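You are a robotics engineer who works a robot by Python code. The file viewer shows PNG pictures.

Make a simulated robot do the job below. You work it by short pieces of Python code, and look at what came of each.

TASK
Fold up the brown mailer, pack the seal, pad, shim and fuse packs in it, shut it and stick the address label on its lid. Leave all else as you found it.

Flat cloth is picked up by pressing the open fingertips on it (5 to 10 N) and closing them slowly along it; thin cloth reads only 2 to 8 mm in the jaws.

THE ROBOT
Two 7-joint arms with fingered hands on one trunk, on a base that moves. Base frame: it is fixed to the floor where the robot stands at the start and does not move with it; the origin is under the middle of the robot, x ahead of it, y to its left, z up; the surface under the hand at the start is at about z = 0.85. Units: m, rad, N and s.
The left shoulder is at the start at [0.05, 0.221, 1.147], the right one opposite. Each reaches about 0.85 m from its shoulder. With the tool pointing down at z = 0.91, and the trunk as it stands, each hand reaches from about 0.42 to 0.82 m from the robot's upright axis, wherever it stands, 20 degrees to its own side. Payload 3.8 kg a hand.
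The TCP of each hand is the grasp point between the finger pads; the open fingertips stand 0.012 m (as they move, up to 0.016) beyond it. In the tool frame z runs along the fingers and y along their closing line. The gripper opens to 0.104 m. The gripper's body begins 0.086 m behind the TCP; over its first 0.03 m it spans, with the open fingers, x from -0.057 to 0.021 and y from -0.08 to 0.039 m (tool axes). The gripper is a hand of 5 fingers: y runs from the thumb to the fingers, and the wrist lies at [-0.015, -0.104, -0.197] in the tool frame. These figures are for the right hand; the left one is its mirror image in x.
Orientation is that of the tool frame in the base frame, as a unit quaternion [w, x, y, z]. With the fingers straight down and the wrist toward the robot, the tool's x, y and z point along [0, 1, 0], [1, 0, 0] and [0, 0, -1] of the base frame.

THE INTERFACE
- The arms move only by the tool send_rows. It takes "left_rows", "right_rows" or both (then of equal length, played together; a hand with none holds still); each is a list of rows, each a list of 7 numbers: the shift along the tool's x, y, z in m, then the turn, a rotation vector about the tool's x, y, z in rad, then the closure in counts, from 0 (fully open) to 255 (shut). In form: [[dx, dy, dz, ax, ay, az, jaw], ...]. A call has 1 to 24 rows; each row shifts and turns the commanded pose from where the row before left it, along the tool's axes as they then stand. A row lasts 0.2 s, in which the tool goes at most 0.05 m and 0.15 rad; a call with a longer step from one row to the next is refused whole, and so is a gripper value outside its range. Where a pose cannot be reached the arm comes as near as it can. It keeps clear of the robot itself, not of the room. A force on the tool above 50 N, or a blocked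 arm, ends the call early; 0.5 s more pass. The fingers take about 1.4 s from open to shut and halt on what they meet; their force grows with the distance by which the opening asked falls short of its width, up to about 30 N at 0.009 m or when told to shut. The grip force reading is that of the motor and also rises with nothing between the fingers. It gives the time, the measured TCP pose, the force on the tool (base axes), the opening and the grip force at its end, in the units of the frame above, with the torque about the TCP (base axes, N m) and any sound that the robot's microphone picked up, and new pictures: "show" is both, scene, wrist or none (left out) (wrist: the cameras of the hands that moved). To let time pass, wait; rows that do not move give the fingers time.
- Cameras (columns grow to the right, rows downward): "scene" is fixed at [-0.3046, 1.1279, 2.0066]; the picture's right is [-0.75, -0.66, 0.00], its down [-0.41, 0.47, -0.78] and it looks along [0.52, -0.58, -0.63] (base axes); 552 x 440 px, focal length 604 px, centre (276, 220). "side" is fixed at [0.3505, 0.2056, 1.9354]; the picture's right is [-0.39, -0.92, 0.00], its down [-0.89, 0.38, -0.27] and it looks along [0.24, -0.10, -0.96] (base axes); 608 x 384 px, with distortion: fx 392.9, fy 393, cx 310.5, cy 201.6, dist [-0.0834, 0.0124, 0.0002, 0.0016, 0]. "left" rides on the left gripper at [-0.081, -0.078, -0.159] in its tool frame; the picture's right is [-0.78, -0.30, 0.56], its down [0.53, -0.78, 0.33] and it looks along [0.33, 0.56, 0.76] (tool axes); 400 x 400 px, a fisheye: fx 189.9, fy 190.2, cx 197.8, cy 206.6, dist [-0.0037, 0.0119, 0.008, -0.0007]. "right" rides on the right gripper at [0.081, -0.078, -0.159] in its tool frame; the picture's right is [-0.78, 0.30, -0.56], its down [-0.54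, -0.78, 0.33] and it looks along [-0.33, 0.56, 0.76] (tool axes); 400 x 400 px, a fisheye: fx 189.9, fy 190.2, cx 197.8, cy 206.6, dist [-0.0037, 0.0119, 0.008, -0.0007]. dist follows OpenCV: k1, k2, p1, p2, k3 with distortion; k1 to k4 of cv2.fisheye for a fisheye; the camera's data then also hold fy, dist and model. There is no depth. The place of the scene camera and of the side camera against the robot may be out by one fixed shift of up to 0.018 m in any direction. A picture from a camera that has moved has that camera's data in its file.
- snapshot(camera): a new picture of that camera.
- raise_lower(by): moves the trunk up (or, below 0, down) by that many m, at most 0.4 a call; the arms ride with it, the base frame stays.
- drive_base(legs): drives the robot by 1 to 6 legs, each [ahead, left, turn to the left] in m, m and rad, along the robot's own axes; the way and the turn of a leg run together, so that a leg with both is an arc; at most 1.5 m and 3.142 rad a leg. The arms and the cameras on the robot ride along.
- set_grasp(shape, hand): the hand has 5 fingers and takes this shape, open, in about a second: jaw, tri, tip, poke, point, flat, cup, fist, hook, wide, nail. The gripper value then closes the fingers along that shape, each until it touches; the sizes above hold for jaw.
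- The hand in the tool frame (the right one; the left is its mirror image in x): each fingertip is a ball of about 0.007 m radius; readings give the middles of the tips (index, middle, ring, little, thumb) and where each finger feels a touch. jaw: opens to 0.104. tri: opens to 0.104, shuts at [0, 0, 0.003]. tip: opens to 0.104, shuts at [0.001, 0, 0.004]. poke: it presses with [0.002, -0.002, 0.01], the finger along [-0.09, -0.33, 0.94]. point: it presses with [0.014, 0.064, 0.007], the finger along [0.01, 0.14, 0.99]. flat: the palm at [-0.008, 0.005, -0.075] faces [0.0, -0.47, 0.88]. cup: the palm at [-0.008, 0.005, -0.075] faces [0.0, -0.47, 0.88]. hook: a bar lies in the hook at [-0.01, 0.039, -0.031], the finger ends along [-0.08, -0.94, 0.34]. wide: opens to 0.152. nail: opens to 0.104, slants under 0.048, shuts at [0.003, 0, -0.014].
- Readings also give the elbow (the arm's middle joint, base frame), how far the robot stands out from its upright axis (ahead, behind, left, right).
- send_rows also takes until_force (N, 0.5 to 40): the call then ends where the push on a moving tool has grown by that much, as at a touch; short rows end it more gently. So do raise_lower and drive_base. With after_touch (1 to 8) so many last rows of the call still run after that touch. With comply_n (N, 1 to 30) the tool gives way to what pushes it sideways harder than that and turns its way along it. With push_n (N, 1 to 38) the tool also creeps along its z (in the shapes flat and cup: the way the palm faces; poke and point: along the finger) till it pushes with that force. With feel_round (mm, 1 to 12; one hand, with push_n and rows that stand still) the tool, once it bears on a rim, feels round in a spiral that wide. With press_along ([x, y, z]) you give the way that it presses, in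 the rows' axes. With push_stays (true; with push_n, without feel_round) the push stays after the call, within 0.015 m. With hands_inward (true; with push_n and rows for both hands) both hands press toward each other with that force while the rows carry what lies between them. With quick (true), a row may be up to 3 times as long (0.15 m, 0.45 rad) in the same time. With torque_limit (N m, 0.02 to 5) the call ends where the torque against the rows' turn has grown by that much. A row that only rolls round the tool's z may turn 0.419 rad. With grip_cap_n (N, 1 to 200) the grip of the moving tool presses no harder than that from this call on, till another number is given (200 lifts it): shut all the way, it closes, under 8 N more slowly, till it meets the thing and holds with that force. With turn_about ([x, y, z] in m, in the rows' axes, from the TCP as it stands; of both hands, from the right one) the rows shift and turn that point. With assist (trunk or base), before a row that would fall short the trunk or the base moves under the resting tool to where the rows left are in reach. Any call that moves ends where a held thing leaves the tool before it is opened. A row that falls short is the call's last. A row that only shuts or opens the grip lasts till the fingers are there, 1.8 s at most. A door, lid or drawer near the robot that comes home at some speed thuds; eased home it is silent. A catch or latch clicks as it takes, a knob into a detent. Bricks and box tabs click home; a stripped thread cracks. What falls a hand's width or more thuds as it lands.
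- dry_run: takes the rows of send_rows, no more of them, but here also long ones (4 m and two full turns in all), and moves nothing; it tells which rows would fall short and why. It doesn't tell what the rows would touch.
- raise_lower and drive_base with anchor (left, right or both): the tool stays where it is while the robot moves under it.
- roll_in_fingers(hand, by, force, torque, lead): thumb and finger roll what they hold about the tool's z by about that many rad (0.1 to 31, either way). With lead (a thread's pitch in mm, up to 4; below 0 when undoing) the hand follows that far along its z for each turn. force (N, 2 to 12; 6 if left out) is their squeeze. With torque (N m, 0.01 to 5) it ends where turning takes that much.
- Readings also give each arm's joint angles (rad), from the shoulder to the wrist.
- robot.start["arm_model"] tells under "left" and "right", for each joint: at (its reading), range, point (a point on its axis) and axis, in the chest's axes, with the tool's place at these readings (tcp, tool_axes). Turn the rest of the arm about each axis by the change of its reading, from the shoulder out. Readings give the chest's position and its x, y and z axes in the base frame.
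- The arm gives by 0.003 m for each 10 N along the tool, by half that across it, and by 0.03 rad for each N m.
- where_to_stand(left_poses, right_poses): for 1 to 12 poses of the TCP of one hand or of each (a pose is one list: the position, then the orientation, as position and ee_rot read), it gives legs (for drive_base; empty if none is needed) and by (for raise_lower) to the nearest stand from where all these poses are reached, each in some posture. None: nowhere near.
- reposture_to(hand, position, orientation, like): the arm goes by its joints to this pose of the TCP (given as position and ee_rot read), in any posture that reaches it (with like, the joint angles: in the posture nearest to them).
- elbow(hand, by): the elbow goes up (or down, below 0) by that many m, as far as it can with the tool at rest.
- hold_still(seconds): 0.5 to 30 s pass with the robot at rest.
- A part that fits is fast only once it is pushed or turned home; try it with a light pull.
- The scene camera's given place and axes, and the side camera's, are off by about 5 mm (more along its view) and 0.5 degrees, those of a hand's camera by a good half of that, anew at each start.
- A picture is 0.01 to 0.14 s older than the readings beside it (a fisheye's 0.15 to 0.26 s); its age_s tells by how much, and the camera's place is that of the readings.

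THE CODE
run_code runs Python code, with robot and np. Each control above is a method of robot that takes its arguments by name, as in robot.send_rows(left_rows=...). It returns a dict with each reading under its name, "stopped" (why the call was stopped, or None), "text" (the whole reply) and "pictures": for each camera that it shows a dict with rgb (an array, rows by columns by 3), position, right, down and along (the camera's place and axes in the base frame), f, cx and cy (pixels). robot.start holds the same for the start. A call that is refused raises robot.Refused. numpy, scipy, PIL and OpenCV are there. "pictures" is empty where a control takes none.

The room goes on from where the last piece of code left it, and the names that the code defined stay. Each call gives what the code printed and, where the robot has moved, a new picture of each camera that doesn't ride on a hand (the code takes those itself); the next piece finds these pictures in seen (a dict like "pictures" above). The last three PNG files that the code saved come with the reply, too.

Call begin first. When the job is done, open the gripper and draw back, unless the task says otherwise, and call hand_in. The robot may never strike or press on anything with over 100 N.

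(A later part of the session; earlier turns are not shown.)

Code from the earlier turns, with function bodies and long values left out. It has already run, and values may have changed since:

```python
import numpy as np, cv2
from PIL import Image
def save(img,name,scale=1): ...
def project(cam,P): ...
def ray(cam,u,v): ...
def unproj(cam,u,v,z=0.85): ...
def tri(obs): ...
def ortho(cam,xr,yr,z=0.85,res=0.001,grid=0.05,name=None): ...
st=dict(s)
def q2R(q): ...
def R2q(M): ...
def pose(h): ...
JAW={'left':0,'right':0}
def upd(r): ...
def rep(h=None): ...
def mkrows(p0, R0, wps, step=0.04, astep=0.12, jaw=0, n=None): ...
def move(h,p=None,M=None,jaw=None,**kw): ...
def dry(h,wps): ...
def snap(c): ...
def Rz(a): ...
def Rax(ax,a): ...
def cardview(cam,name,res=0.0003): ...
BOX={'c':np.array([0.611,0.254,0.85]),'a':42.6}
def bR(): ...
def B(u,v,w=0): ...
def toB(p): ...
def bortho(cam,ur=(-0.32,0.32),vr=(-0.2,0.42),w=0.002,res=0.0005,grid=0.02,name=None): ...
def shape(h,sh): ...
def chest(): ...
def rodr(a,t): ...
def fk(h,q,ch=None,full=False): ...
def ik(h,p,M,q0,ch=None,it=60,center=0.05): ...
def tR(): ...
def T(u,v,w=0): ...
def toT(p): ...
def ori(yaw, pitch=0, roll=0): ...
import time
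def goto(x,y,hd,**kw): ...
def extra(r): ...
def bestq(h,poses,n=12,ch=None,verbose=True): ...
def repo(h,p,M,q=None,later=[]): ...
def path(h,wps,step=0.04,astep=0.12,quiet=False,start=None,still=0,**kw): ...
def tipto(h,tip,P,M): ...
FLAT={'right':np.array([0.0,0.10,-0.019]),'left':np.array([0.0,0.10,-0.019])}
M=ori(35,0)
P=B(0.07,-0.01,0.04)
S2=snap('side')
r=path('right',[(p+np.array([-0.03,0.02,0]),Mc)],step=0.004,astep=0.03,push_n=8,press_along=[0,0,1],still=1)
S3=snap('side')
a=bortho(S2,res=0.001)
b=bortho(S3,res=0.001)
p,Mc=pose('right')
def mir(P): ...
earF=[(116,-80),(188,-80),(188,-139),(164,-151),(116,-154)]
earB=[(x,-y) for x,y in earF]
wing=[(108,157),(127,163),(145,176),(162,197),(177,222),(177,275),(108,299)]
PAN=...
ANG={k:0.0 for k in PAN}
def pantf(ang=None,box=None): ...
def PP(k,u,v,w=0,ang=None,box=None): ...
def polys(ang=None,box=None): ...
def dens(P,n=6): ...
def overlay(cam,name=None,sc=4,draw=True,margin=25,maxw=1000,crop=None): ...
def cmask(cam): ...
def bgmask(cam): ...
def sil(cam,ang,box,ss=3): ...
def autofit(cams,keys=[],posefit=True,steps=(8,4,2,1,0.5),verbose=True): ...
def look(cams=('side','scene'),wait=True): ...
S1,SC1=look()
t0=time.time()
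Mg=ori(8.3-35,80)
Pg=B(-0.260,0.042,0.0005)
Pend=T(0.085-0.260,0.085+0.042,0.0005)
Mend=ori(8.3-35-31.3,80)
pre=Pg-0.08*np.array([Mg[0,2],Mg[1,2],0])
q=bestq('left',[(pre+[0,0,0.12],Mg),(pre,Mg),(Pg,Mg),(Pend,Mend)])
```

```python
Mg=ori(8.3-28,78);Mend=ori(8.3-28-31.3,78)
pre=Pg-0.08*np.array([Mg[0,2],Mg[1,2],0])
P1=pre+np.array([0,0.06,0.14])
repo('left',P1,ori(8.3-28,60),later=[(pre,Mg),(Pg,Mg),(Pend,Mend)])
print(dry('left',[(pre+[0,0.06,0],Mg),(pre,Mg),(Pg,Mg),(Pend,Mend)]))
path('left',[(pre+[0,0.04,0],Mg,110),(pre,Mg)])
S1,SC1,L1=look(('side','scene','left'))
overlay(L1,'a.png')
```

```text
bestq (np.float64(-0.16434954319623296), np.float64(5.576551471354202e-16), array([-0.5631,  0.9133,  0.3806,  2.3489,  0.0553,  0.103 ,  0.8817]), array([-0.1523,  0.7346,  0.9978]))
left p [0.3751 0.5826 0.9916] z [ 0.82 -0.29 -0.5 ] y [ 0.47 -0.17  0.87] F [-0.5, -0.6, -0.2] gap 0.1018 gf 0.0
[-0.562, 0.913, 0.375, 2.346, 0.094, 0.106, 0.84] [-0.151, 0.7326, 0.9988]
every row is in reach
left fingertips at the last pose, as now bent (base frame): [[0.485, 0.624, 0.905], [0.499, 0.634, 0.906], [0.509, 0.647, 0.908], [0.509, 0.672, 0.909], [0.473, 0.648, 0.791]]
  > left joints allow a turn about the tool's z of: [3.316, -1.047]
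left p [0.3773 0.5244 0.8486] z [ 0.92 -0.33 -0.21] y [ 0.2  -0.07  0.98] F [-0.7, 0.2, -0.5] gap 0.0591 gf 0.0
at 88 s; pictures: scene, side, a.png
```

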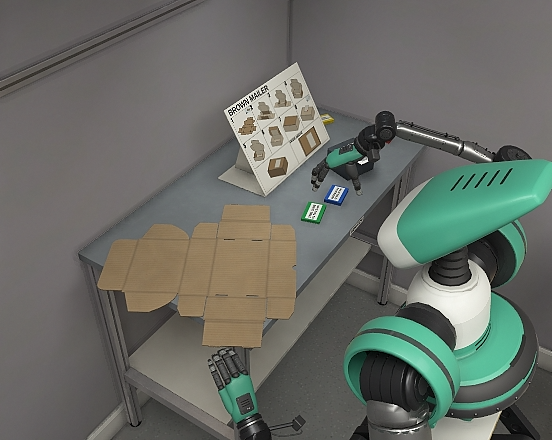

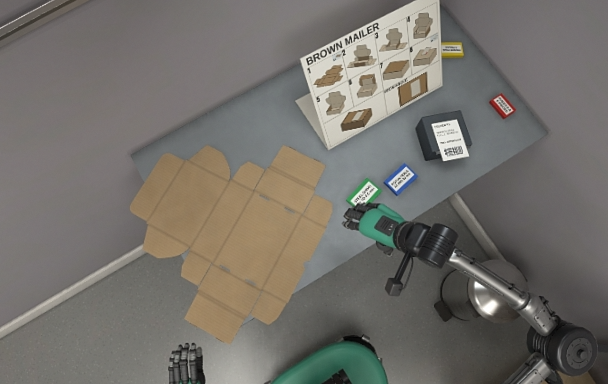

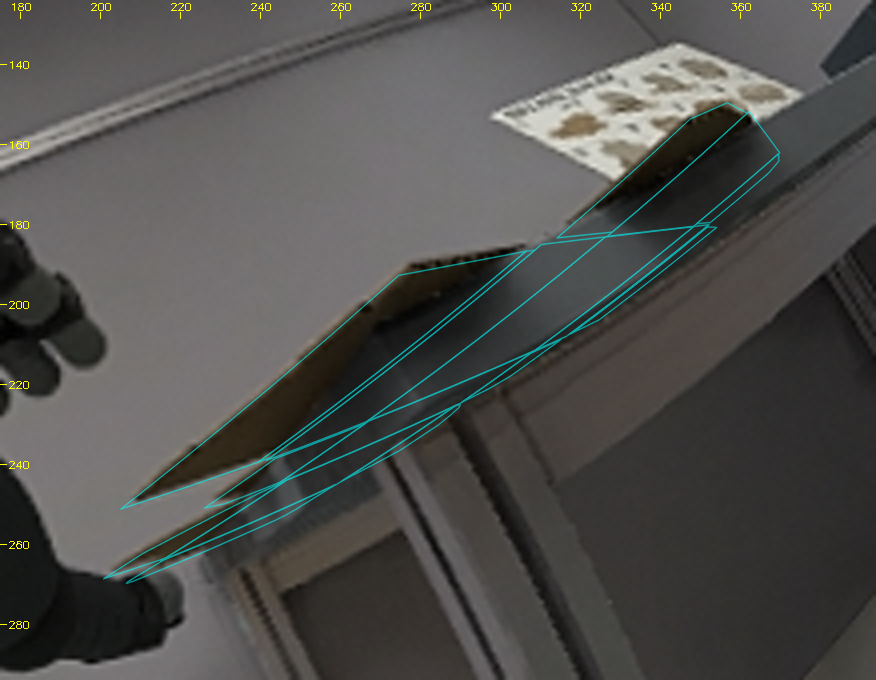

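```python
move('left',Pg+[0,0,0.001],Mg,step=0.01,until_force=4)
r=upd(robot.send_rows(left_rows=[[0,0,0,0,0,0,255]]*2));JAW['left']=255;extra(r);rep('left');print(st['left_fingertips'])
S1,SC1,L1=look(('side','scene','left'))
overlay(L1,'a.png');overlay(SC1,'b.png')
```

```text
> left joints allow a turn about the tool's z of: [3.491, -0.873]
left p [0.4489 0.4948 0.851 ] z [ 0.92 -0.32 -0.21] y [ 0.2  -0.07  0.98] F [0.3, 0.1, 0.3] gap 0.0591 gf 0.1
  > left_touch: [[-0.0066, -0.0003, 0.0053], [0.0102, -0.0005, 0.0049], [0.0272, -0.0028, 0.0016], -, [-0.0012, -0.0042, 0.0012]]
  > left joints allow a turn about the tool's z of: [3.491, -0.873]
left p [0.4486 0.4953 0.8511] z [ 0.92 -0.32 -0.21] y [ 0.19 -0.07  0.98] F [0.8, 1.0, 2.1] gap 0.0 gf 30.3
[[-0.0059, 0.0032, 0.0045], [0.0099, 0.003, 0.0038], [0.0272, 0.0015, 0.0004], [0.0433, 0.0025, -0.0116], [-0.0008, -0.0089, 0.0029]]
at 95 s; pictures: scene, side, a.png, b.png
```

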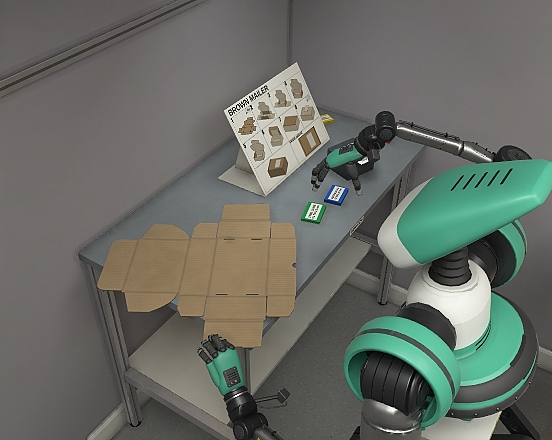

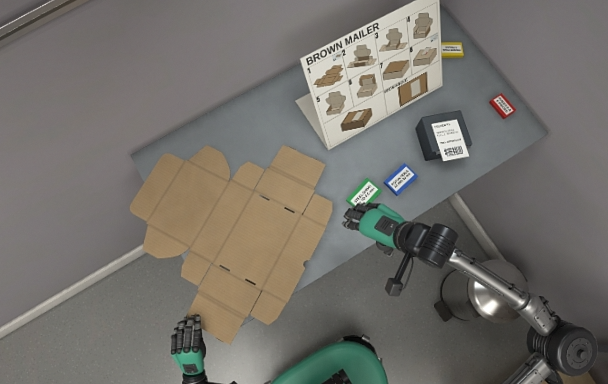

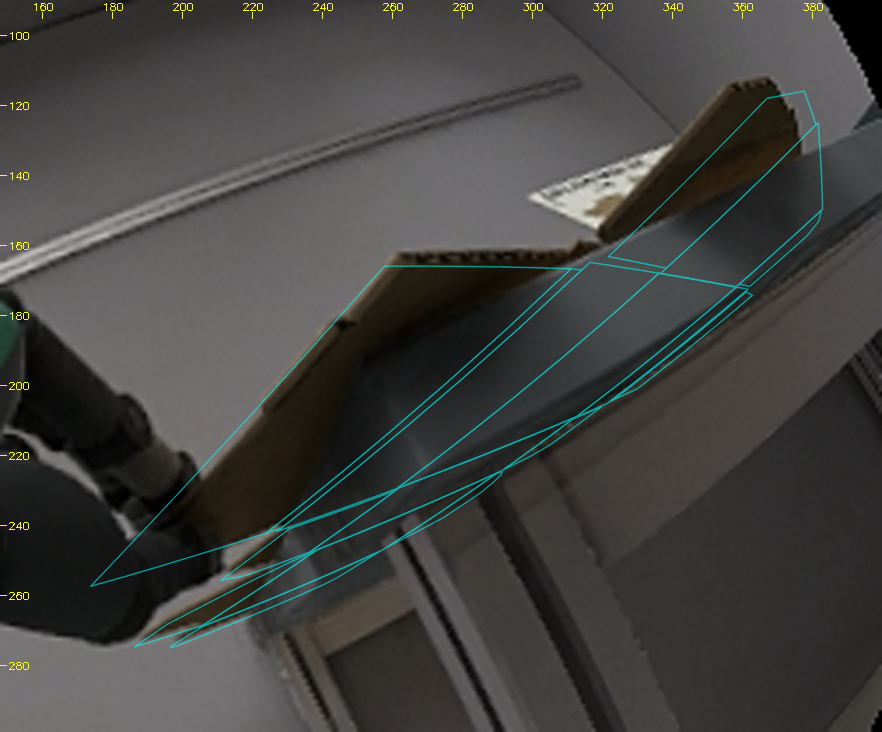

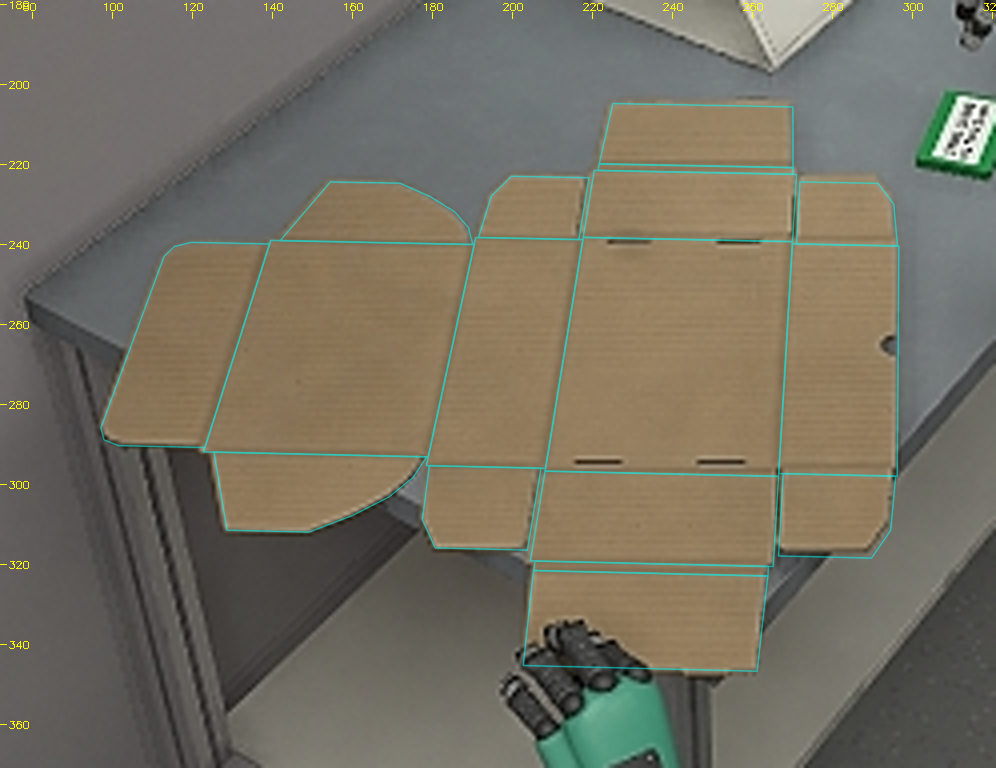

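```python
p,Mc=pose('left')
move('left',p+[0,0,0.004],Mc,step=0.004,quiet=True)
p,Mc=pose('left')
c0=toT(BOX['c']);a0=BOX['a']-8.3;g=toB(p)
def rigid(f,c1=np.array([0.085,0.085,0]),a1=0):
    c=c0+(c1-c0)*f;a=a0+(a1-a0)*f
    t=c+Rz(a)@g
    return T(*t),Rz(a-a0)@Mc
path('left',[rigid(f) for f in np.linspace(0.1,0.5,5)],step=0.008,astep=0.03)
BOX['c']=T(*(c0+(np.array([0.085,0.085,0])-c0)*0.5));BOX['a']=8.3+a0/2
S1,SC1=look();autofit([S1,SC1]);overlay(S1,'a.png')
```

```text
> left_touch: [[-0.0062, -0.0007, 0.0045], [0.0078, -0.0014, 0.0041], [0.0271, -0.0032, 0.001], -, [-0.0005, -0.0048, 0.0019]]
  > left joints allow a turn about the tool's z of: [3.84, -4.189]
left p [0.4597 0.5767 0.8566] z [ 0.8  -0.56 -0.21] y [ 0.17 -0.12  0.98] F [0.3, -0.1, 0.4] gap 0.0 gf 30.4
fit 6752->6176 {'c': array([0.5317, 0.322 , 0.85  ]), 'a': np.float64(24.950000000000003)} T [0.1467 0.1329] {}
at 99 s; pictures: scene, side, a.png
```

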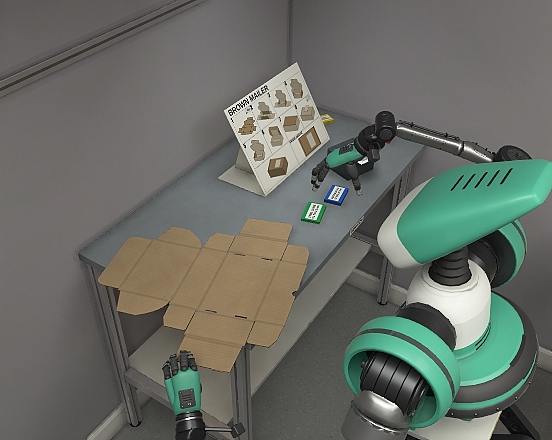

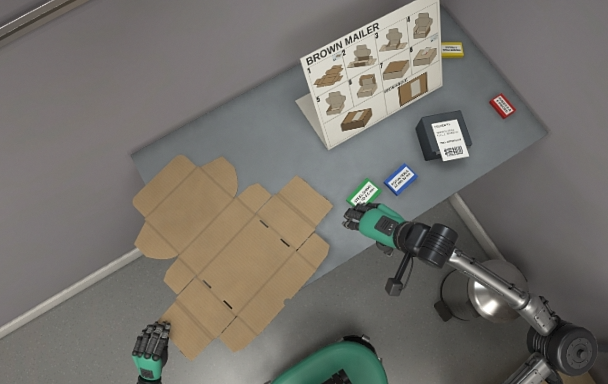

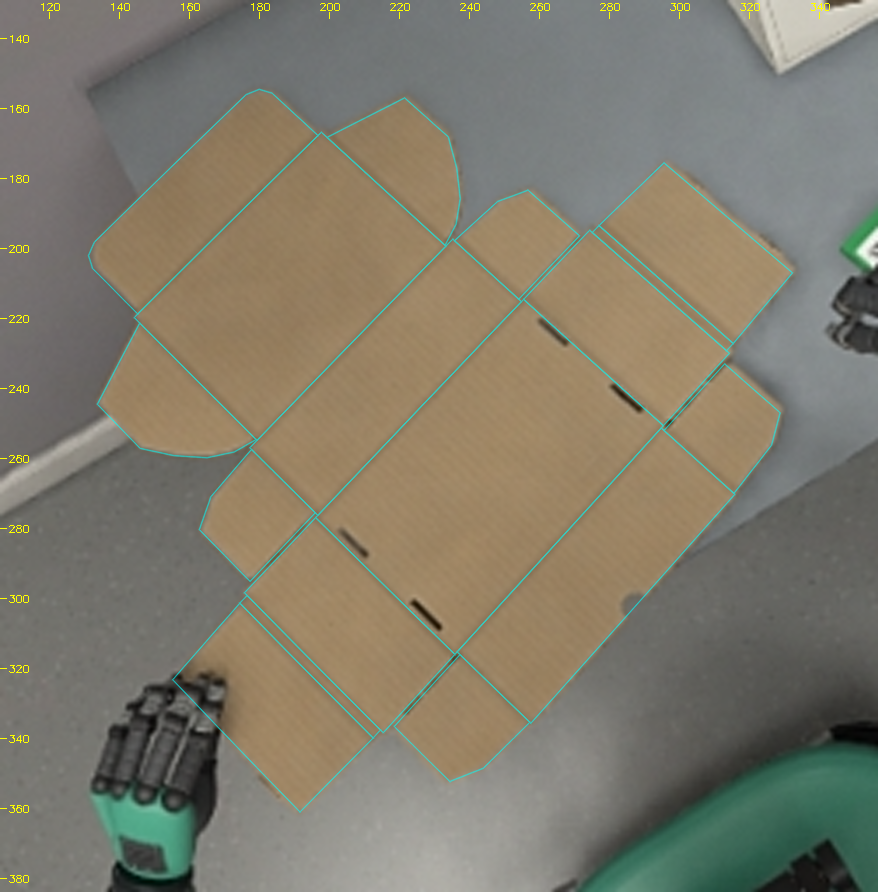

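```python
path('left',[rigid(f) for f in np.linspace(0.6,1.0,5)],step=0.008,astep=0.03)
p,Mc=pose('left')
r=upd(robot.send_rows(left_rows=[[0,0,0,0,0,0,130]]));JAW['left']=130
move('left',p-0.06*np.array([Mc[0,2],Mc[1,2],0]),Mc,step=0.02)
BOX['c']=T(0.085,0.085);BOX['a']=8.3
S1,SC1,L1=look(('side','scene','left'));autofit([S1,SC1]);overlay(S1,'a.png');overlay(L1,'b.png')
```

```text
> left_touch: [[-0.0063, -0.0014, 0.0049], [0.0085, -0.0014, 0.0041], [0.0269, -0.0034, 0.0005], -, [-0.0007, -0.0053, 0.0018]]
  > left joints allow a turn about the tool's z of: [0.175, -4.538]
left p [0.4792 0.6378 0.8528] z [ 0.62 -0.76 -0.2 ] y [ 0.13 -0.16  0.98] F [1.1, 0.4, 0.6] gap 0.0 gf 30.3
  > left joints allow a turn about the tool's z of: [0.175, -1.92]
left p [0.4425 0.6845 0.853 ] z [ 0.63 -0.75 -0.2 ] y [ 0.13 -0.15  0.98] F [0.1, -0.3, 0.7] gap 0.0514 gf 0.0
fit 8679->6109 {'c': array([0.4834, 0.3757, 0.85  ]), 'a': np.float64(10.700000000000001)} T [0.0866 0.0928] {}
at 104 s; pictures: scene, side, a.png, b.png
```

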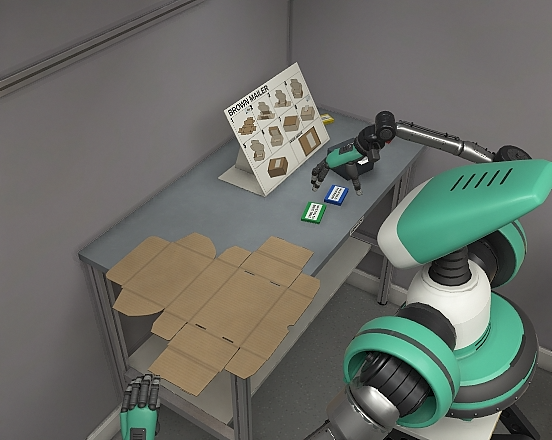

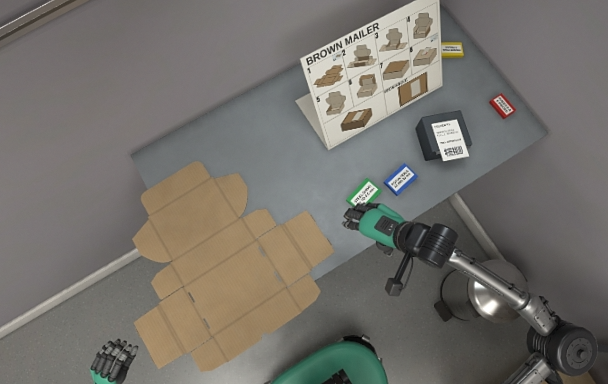

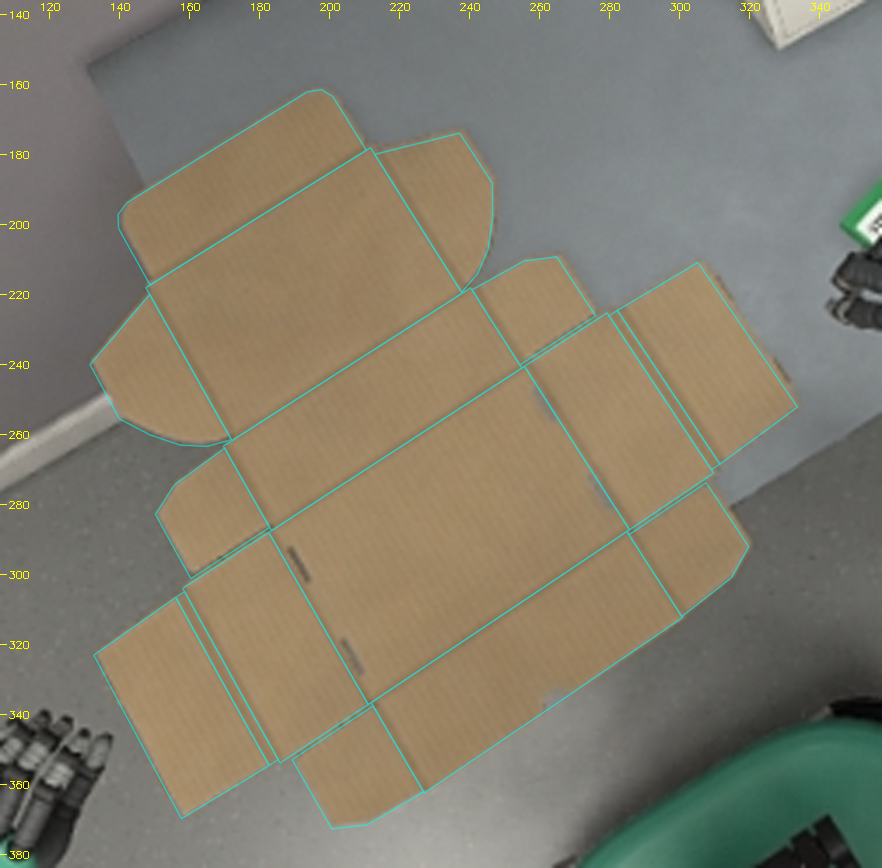

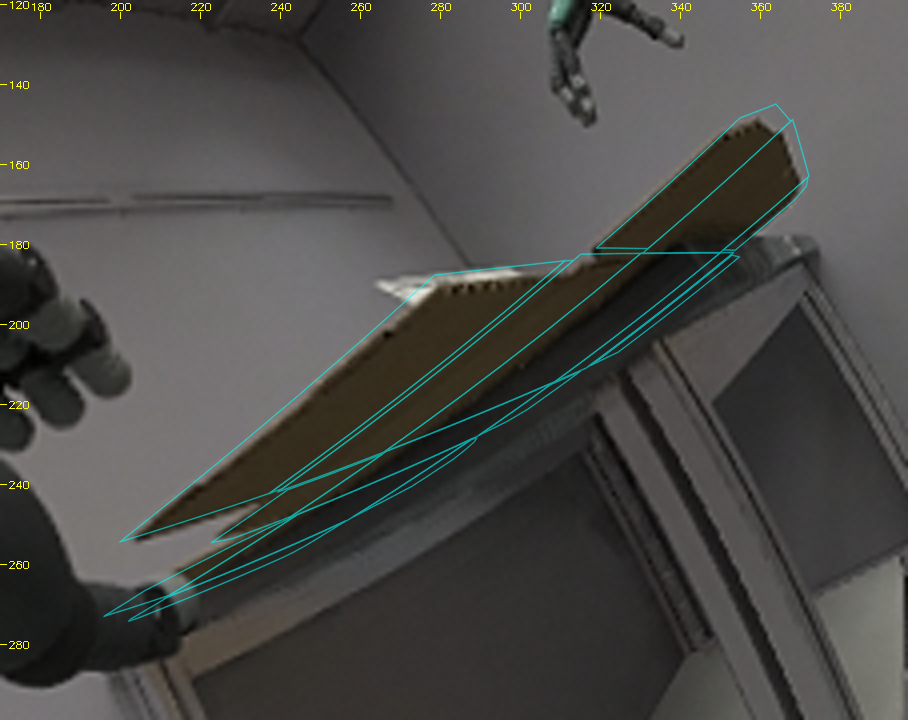

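```python
def bo(yaw,pitch=0,roll=0): return ori(BOX['a']+yaw,pitch,roll)
def hold(h,u,v,yaw,F=10,pitch=1.2,roll=0,above=0.13,tipoff=(0,0,0.011)):
    M=bo(yaw,pitch,roll);o=M@np.array(tipoff)
    path(h,[(B(u,v,above)-o,M),(B(u,v,0.012)-o,M)],quiet=True)
    r=move(h,B(u,v,-0.006)-o,M,step=0.003,until_force=3,quiet=True)
    r=upd(robot.send_rows(**{h+'_rows':[[0,0,0,0,0,0,JAW[h]]]*5},push_n=F,push_stays=True,press_along=list(map(float,M.T@[0,0,-1]))));extra(r);rep(h)
M=bo(85,1.2)
repo('right',B(0.04,0.015,0.15),M,later=[(B(0.04,0.015,0.01),M)])
hold('right',0.04,0.015,85)
TIPF={'left':np.array([0.02,0.102,-0.021]),'right':np.array([-0.02,0.102,-0.021])}
def arcF(th,u=-0.05,r=0.060,off=0.009):
    t=np.radians(th);return B(u,-0.077-r*np.cos(t)-off*np.sin(t),0.001+r*np.sin(t)-off*np.cos(t))
Ml=bo(-25,35)
tp=lambda P: P-Ml@TIPF['left']
print(dry('left',[(tp(B(-0.3,-0.22,0.0)),Ml),(tp(B(-0.05,-0.2,-0.02)),Ml),(tp(arcF(-10)),Ml),(tp(arcF(60)),Ml),(tp(arcF(120)),Ml)]))
q=bestq('left',[(tp(B(-0.05,-0.2,-0.02)),Ml),(tp(arcF(120)),Ml)])
```

```text
bestq (np.float64(-0.6607846066708556), np.float64(1.4115981335168312e-16), array([ 1.559 ,  0.49  , -1.1785,  1.3157,  1.8037, -1.3463, -0.7498]), array([ 0.3134, -0.0006,  1.1139]))
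right p [0.5052 0.3393 0.9999] z [-0.01  0.02 -1.  ] y [-0.1   0.99  0.02] F [-0.4, -0.4, 0.6] gap 0.1035 gf 0.0
[1.524, 0.473, -1.121, 1.312, 1.758, -1.379, -0.745] [0.3119, 0.007, 1.105]
  > right_touch: [-, [-0.0068, 0.062, 0.0105], -, -, [0.0004, -0.06, 0.0076]]
  > right joints allow a turn about the tool's z of: [3.491, -0.873]
right p [0.5066 0.3389 0.8624] z [ 0.01  0.03 -1.  ] y [-0.1   0.99  0.03] F [-0.1, -0.5, 8.9] gap 0.1021 gf 0.0
every row is in reach
left fingertips at the last pose, as now bent (base frame): [[0.374, 0.401, 0.847], [0.378, 0.417, 0.847], [0.38, 0.433, 0.85], [0.378, 0.449, 0.861], [0.321, 0.421, 0.81]]
bestq (np.float64(-0.12851849134517934), np.float64(3.45358678116795e-16), array([ 0.4954,  1.0394, -1.797 ,  2.3372, -1.1828, -1.1811,  1.7728]), array([-0.0128,  0.7533,  0.9802]))
at 111 s; pictures: scene, side
```

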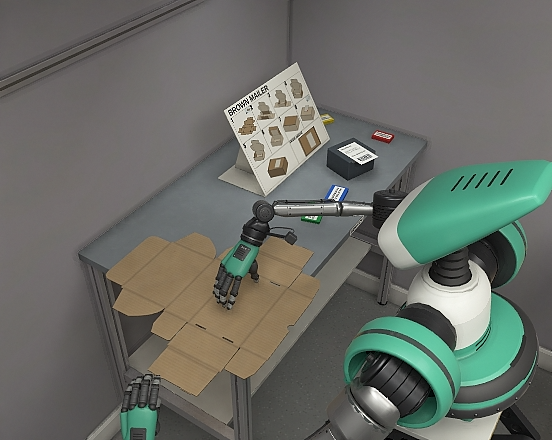

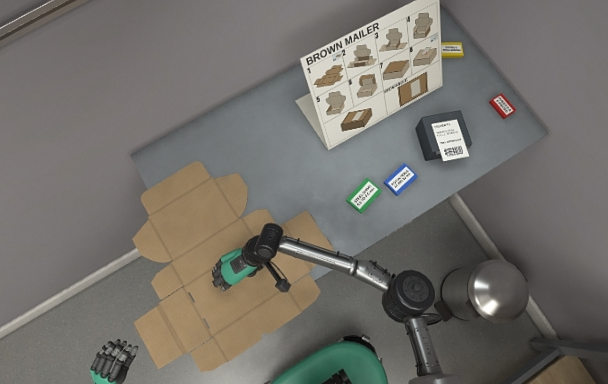

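```python
p,Mc=pose('left')
move('left',B(-0.36,-0.12,0.0),Mc,quiet=True)
shape('left','flat')
Ml=bo(-30,35)
TIPF['left']=np.array([0.026,0.099,-0.023])
wps=[(tp(B(-0.24,-0.21,0.0)),Ml),(tp(B(-0.06,-0.19,-0.02)),Ml),(tp(arcF(-8,-0.06)),Ml)]
print(dry('left',wps+[(tp(arcF(60,-0.06)),Ml),(tp(arcF(120,-0.06)),Ml)]))
path('left',wps[:2],step=0.03)
print(st['left_joint angles'],st['left_elbow']);rep('right')
def tips(h):
    p,M=pose(h);return np.array([toB(p+M@np.array(t)) for t in st[h+'_fingertips']])
print(tips('left'))
```

```text
every row is in reach
left fingertips at the last pose, as now bent (base frame): [[0.403, 0.389, 0.897], [0.421, 0.406, 0.898], [0.418, 0.429, 0.896], [0.402, 0.458, 0.895], [0.349, 0.372, 0.9]]
  > right_touch: [-, [-0.0078, 0.0623, 0.0103], -, -, [0.0003, -0.0604, 0.0081]]
  > left joints allow a turn about the tool's z of: [0.873, -0.349]
left p [0.2141 0.3959 0.7537] z [ 0.54 -0.19 -0.82] y [ 0.77 -0.27  0.57] F [0.0, -1.0, -0.6] gap 0.0959 gf 0.0
[-0.819, 0.483, -0.337, 2.346, -1.11, -0.113, 1.119] [-0.2455, 0.6084, 0.9715]
right p [0.5069 0.3393 0.8631] z [ 0.01  0.03 -1.  ] y [-0.1   0.99  0.03] F [0.3, -0.7, 10.4] gap 0.0983 gf 0.0
[[-0.0269 -0.2117 -0.0201]
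 [-0.0411 -0.1888 -0.0197]
 [-0.0644 -0.1878 -0.0207]
 [-0.0973 -0.1969 -0.0228]
 [-0.0256 -0.2638 -0.0258]]
at 119 s; pictures: scene, side
```

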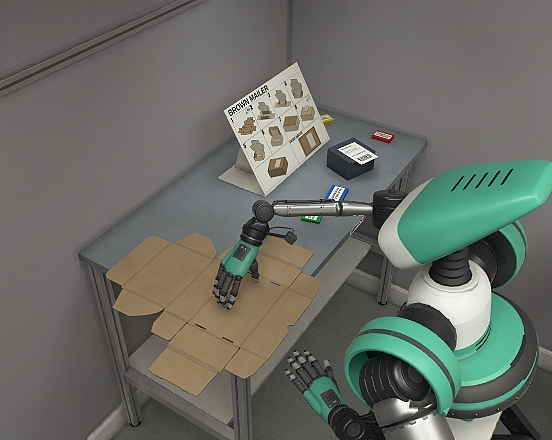

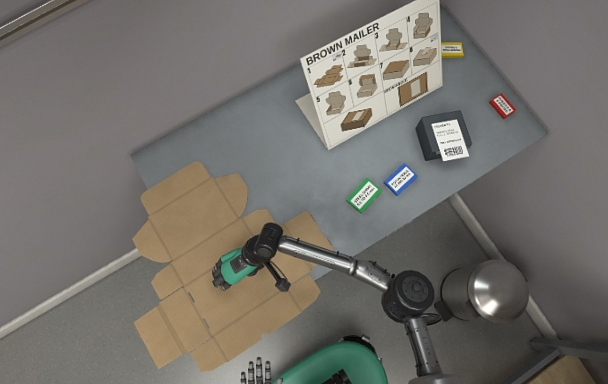

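```python
path('left',[(tp(arcF(-10,-0.06)),Ml)],step=0.015,quiet=True)
for ths in [(0,10,20),(30,40,50),(60,70,80,90)]:
    r=path('left',[(tp(arcF(t,-0.06)),Ml) for t in ths],step=0.006,quiet=True,still=3)
    print(ths[-1],bR().T@np.array(st['left_mean force']),r.get('left_touch'),r['stopped'])
ANG['front']=90
S1,SC1,L1,R1=look(('side','scene','left','right'));overlay(S1,'a.png');overlay(SC1,'b.png');overlay(R1,'c.png')
```

```text
20 [ 0.2199 -0.0212 -3.23  ] [None, [0.0126, 0.1011, -0.0362], [0.0367, 0.101, -0.0324], None, None] None
50 [-1.1703 -3.5545 -4.1   ] [None, [0.0148, 0.114, -0.0188], [0.0374, 0.1054, -0.0232], None, None] None
90 [-1.2763 -3.3615 -1.82  ] [None, [0.0159, 0.1147, -0.0179], [0.0372, 0.1033, -0.0218], None, None] None
at 132 s; pictures: scene, side, a.png, b.png, c.png
```

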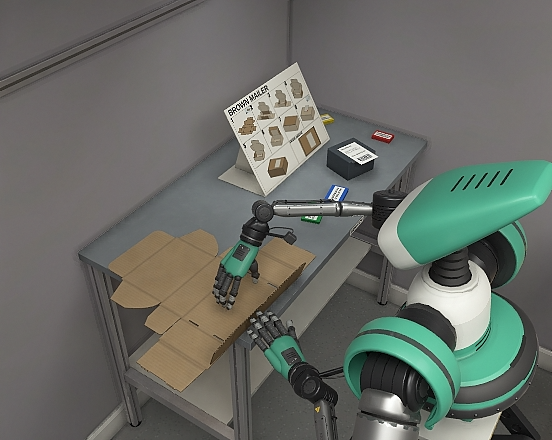

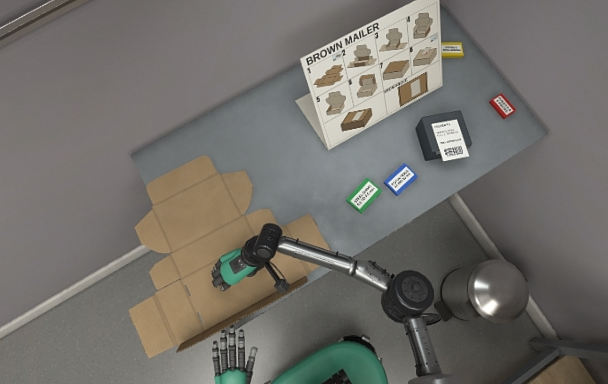

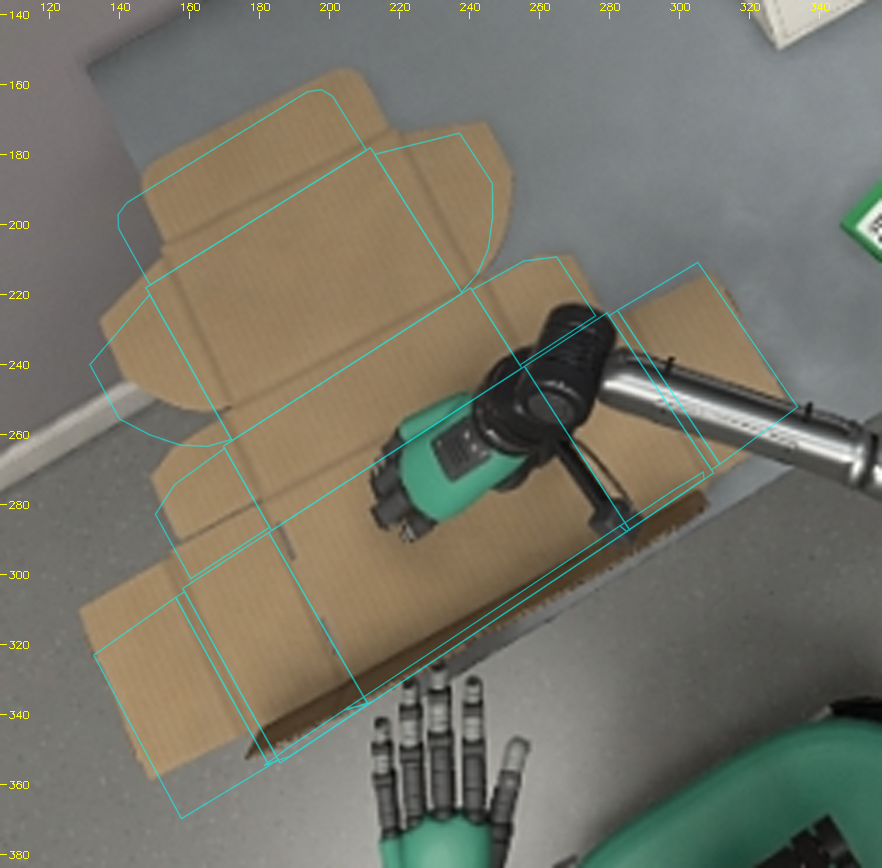

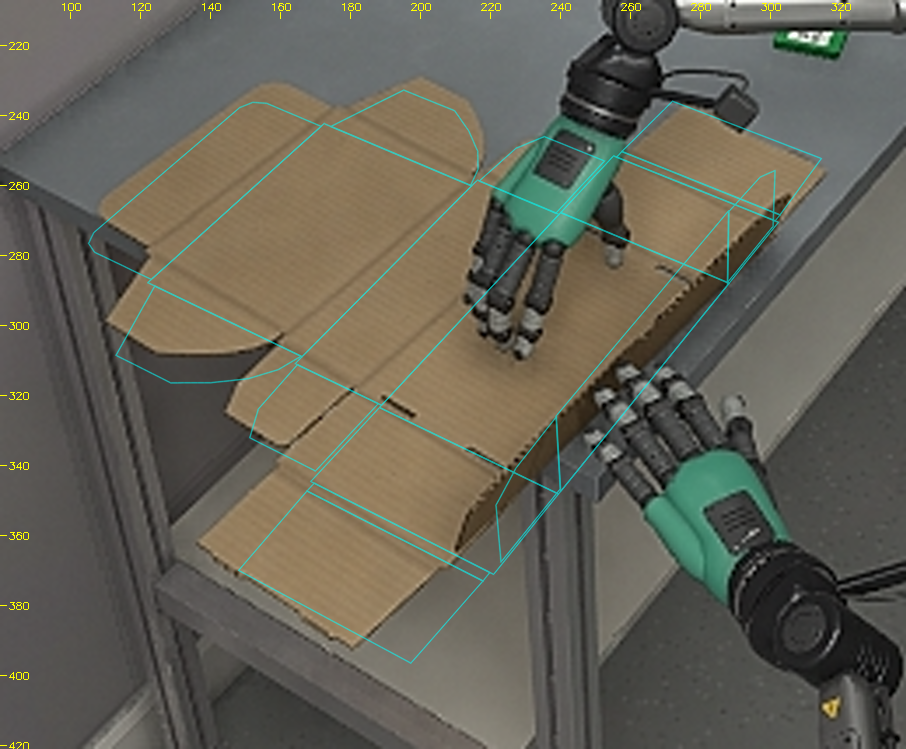

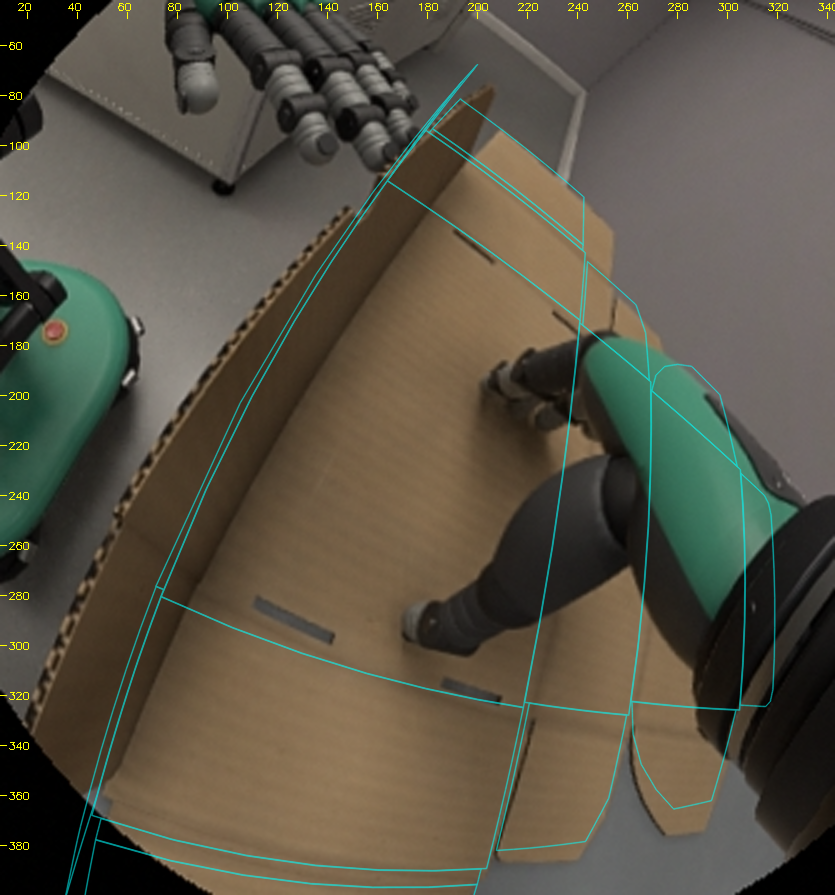

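```python
ANG['front']=70
autofit([S1,SC1,R1],['front']);autofit([S1,SC1,R1],['front'])
overlay(S1,'a.png');overlay(L1,'b.png');overlay(R1,'c.png')
print(tips('left'),tips('right'));rep()
```

```text
fit 21398->10809 {'c': array([0.4924, 0.3787, 0.85  ]), 'a': np.float64(5.700000000000001)} T [0.085  0.1022] {'front': 81}
fit 10809->10809 {'c': array([0.4924, 0.3787, 0.85  ]), 'a': np.float64(5.700000000000001)} T [0.085  0.1022] {'front': 81}
[[-0.0162 -0.1203  0.0634]
 [-0.0319 -0.0993  0.0631]
 [-0.057  -0.0986  0.063 ]
 [-0.0877 -0.1121  0.0603]
 [-0.01   -0.172   0.0575]] [[-0.0178  0.0051  0.0128]
 [-0.0192  0.0212  0.0127]
 [-0.0182  0.0396  0.0164]
 [-0.0151  0.0539  0.0344]
 [ 0.097   0.0094  0.0125]]
left p [0.315  0.4152 0.8367] z [ 0.55 -0.19 -0.82] y [ 0.77 -0.26  0.58] F [-2.9, 1.0, -2.4] gap 0.0959 gf 0.1
right p [0.5075 0.3386 0.8643] z [ 0.01  0.02 -1.  ] y [-0.1   0.99  0.02] F [1.7, 0.5, 9.1] gap 0.093 gf 0.1
at 132 s; pictures: a.png, b.png, c.png
```

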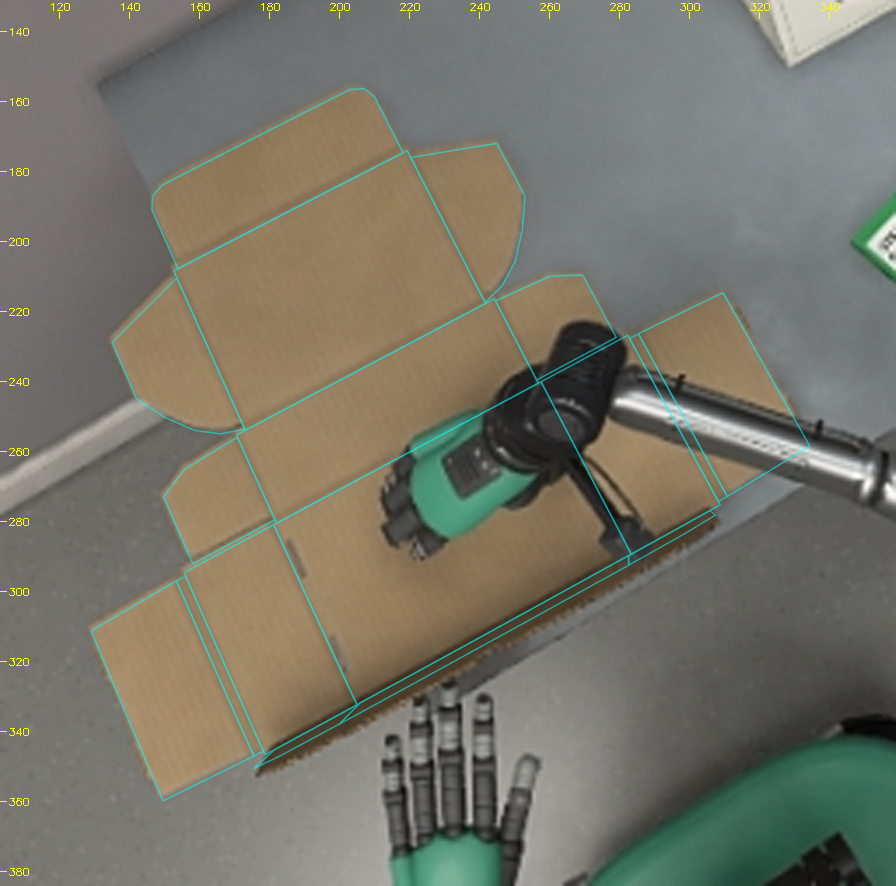

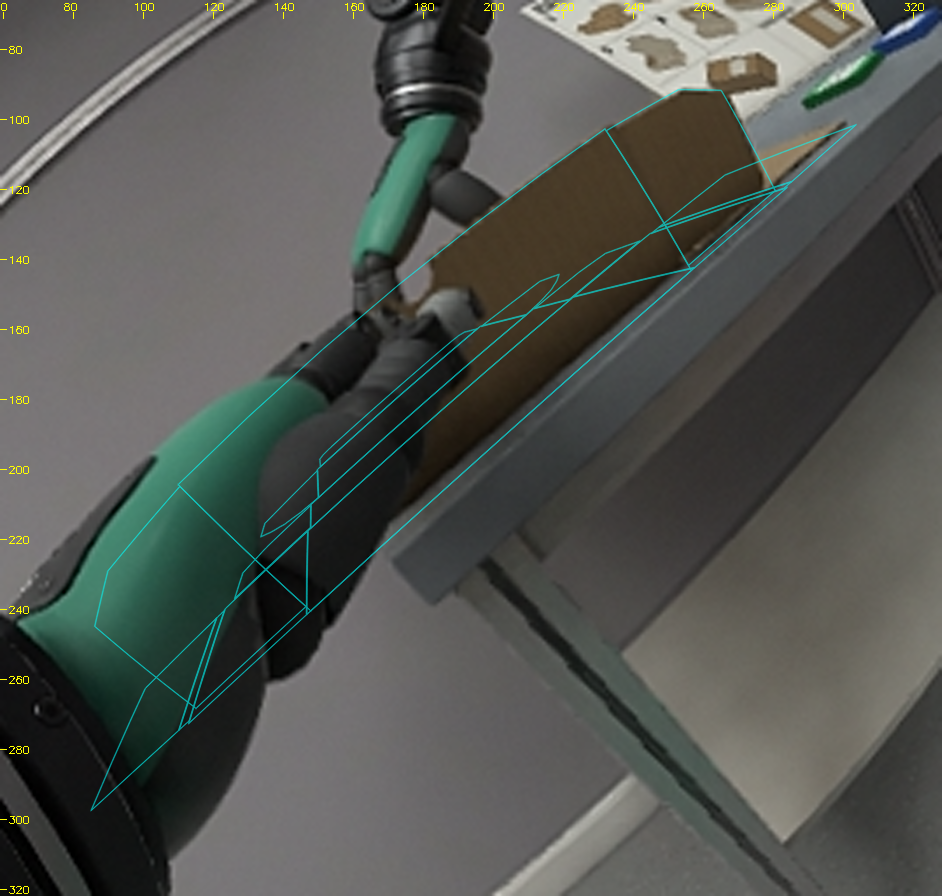

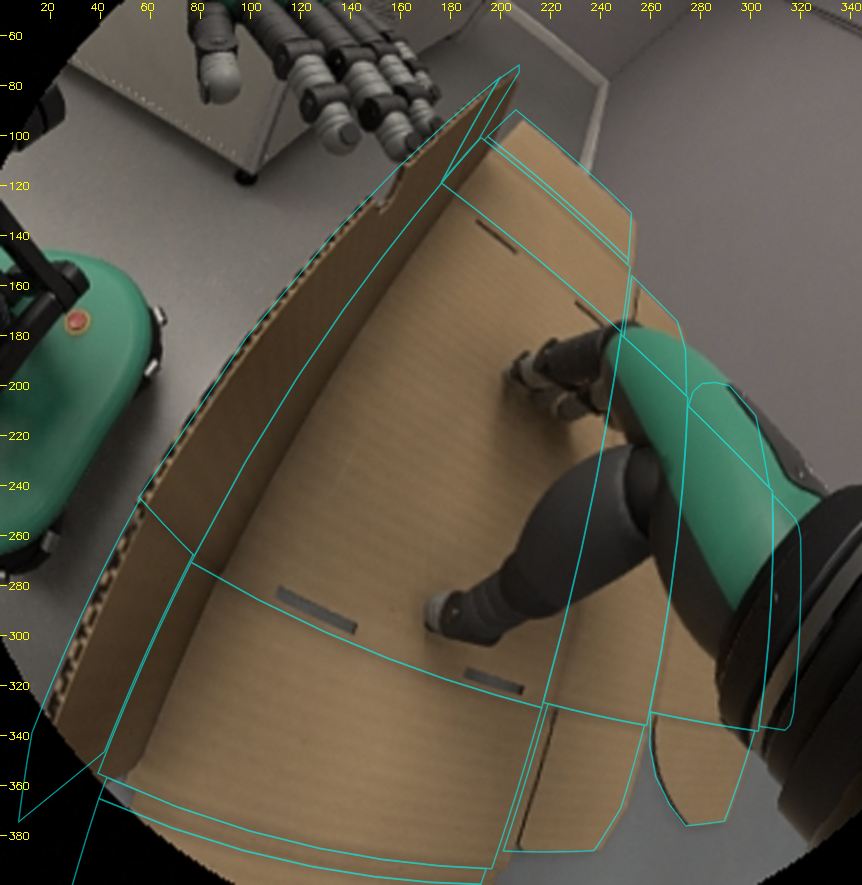

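```python
p,Mc=pose('left')
move('left',p+bR()@np.array([0,-0.065,-0.005]),Mc,step=0.01)
upd(robot.hold_still(seconds=1))
S1,SC1,L1,R1=look(('side','scene','left','right'))
ANG['front']=50
autofit([S1,SC1,R1],['front']);autofit([S1,SC1,R1],['front'])
overlay(S1,'a.png');overlay(L1,'b.png');overlay(R1,'c.png')
```

```text
> left hand out of reach, approached as far as the arm can: row 4 (row 4: joint 4 at its end (1 is at the shoulder); short by 0.01 m and 0.0 rad)
  > right_touch: [-, [-0.0075, 0.0611, 0.0108], -, -, [0.0039, -0.0618, 0.0077]]
  > left joints allow a turn about the tool's z of: [0.698, -1.047]
left p [0.289  0.4139 0.8337] z [ 0.55 -0.19 -0.82] y [ 0.77 -0.26  0.58] F [-0.1, 0.0, 0.0] gap 0.0959 gf 0.1
fit 12693->11388 {'c': array([0.4969, 0.3797, 0.85  ]), 'a': np.float64(5.700000000000001)} T [0.0846 0.1068] {'front': 51}
fit 11388->11388 {'c': array([0.4969, 0.3797, 0.85  ]), 'a': np.float64(5.700000000000001)} T [0.0846 0.1068] {'front': 51}
at 140 s; pictures: scene, side, a.png, b.png, c.png
```

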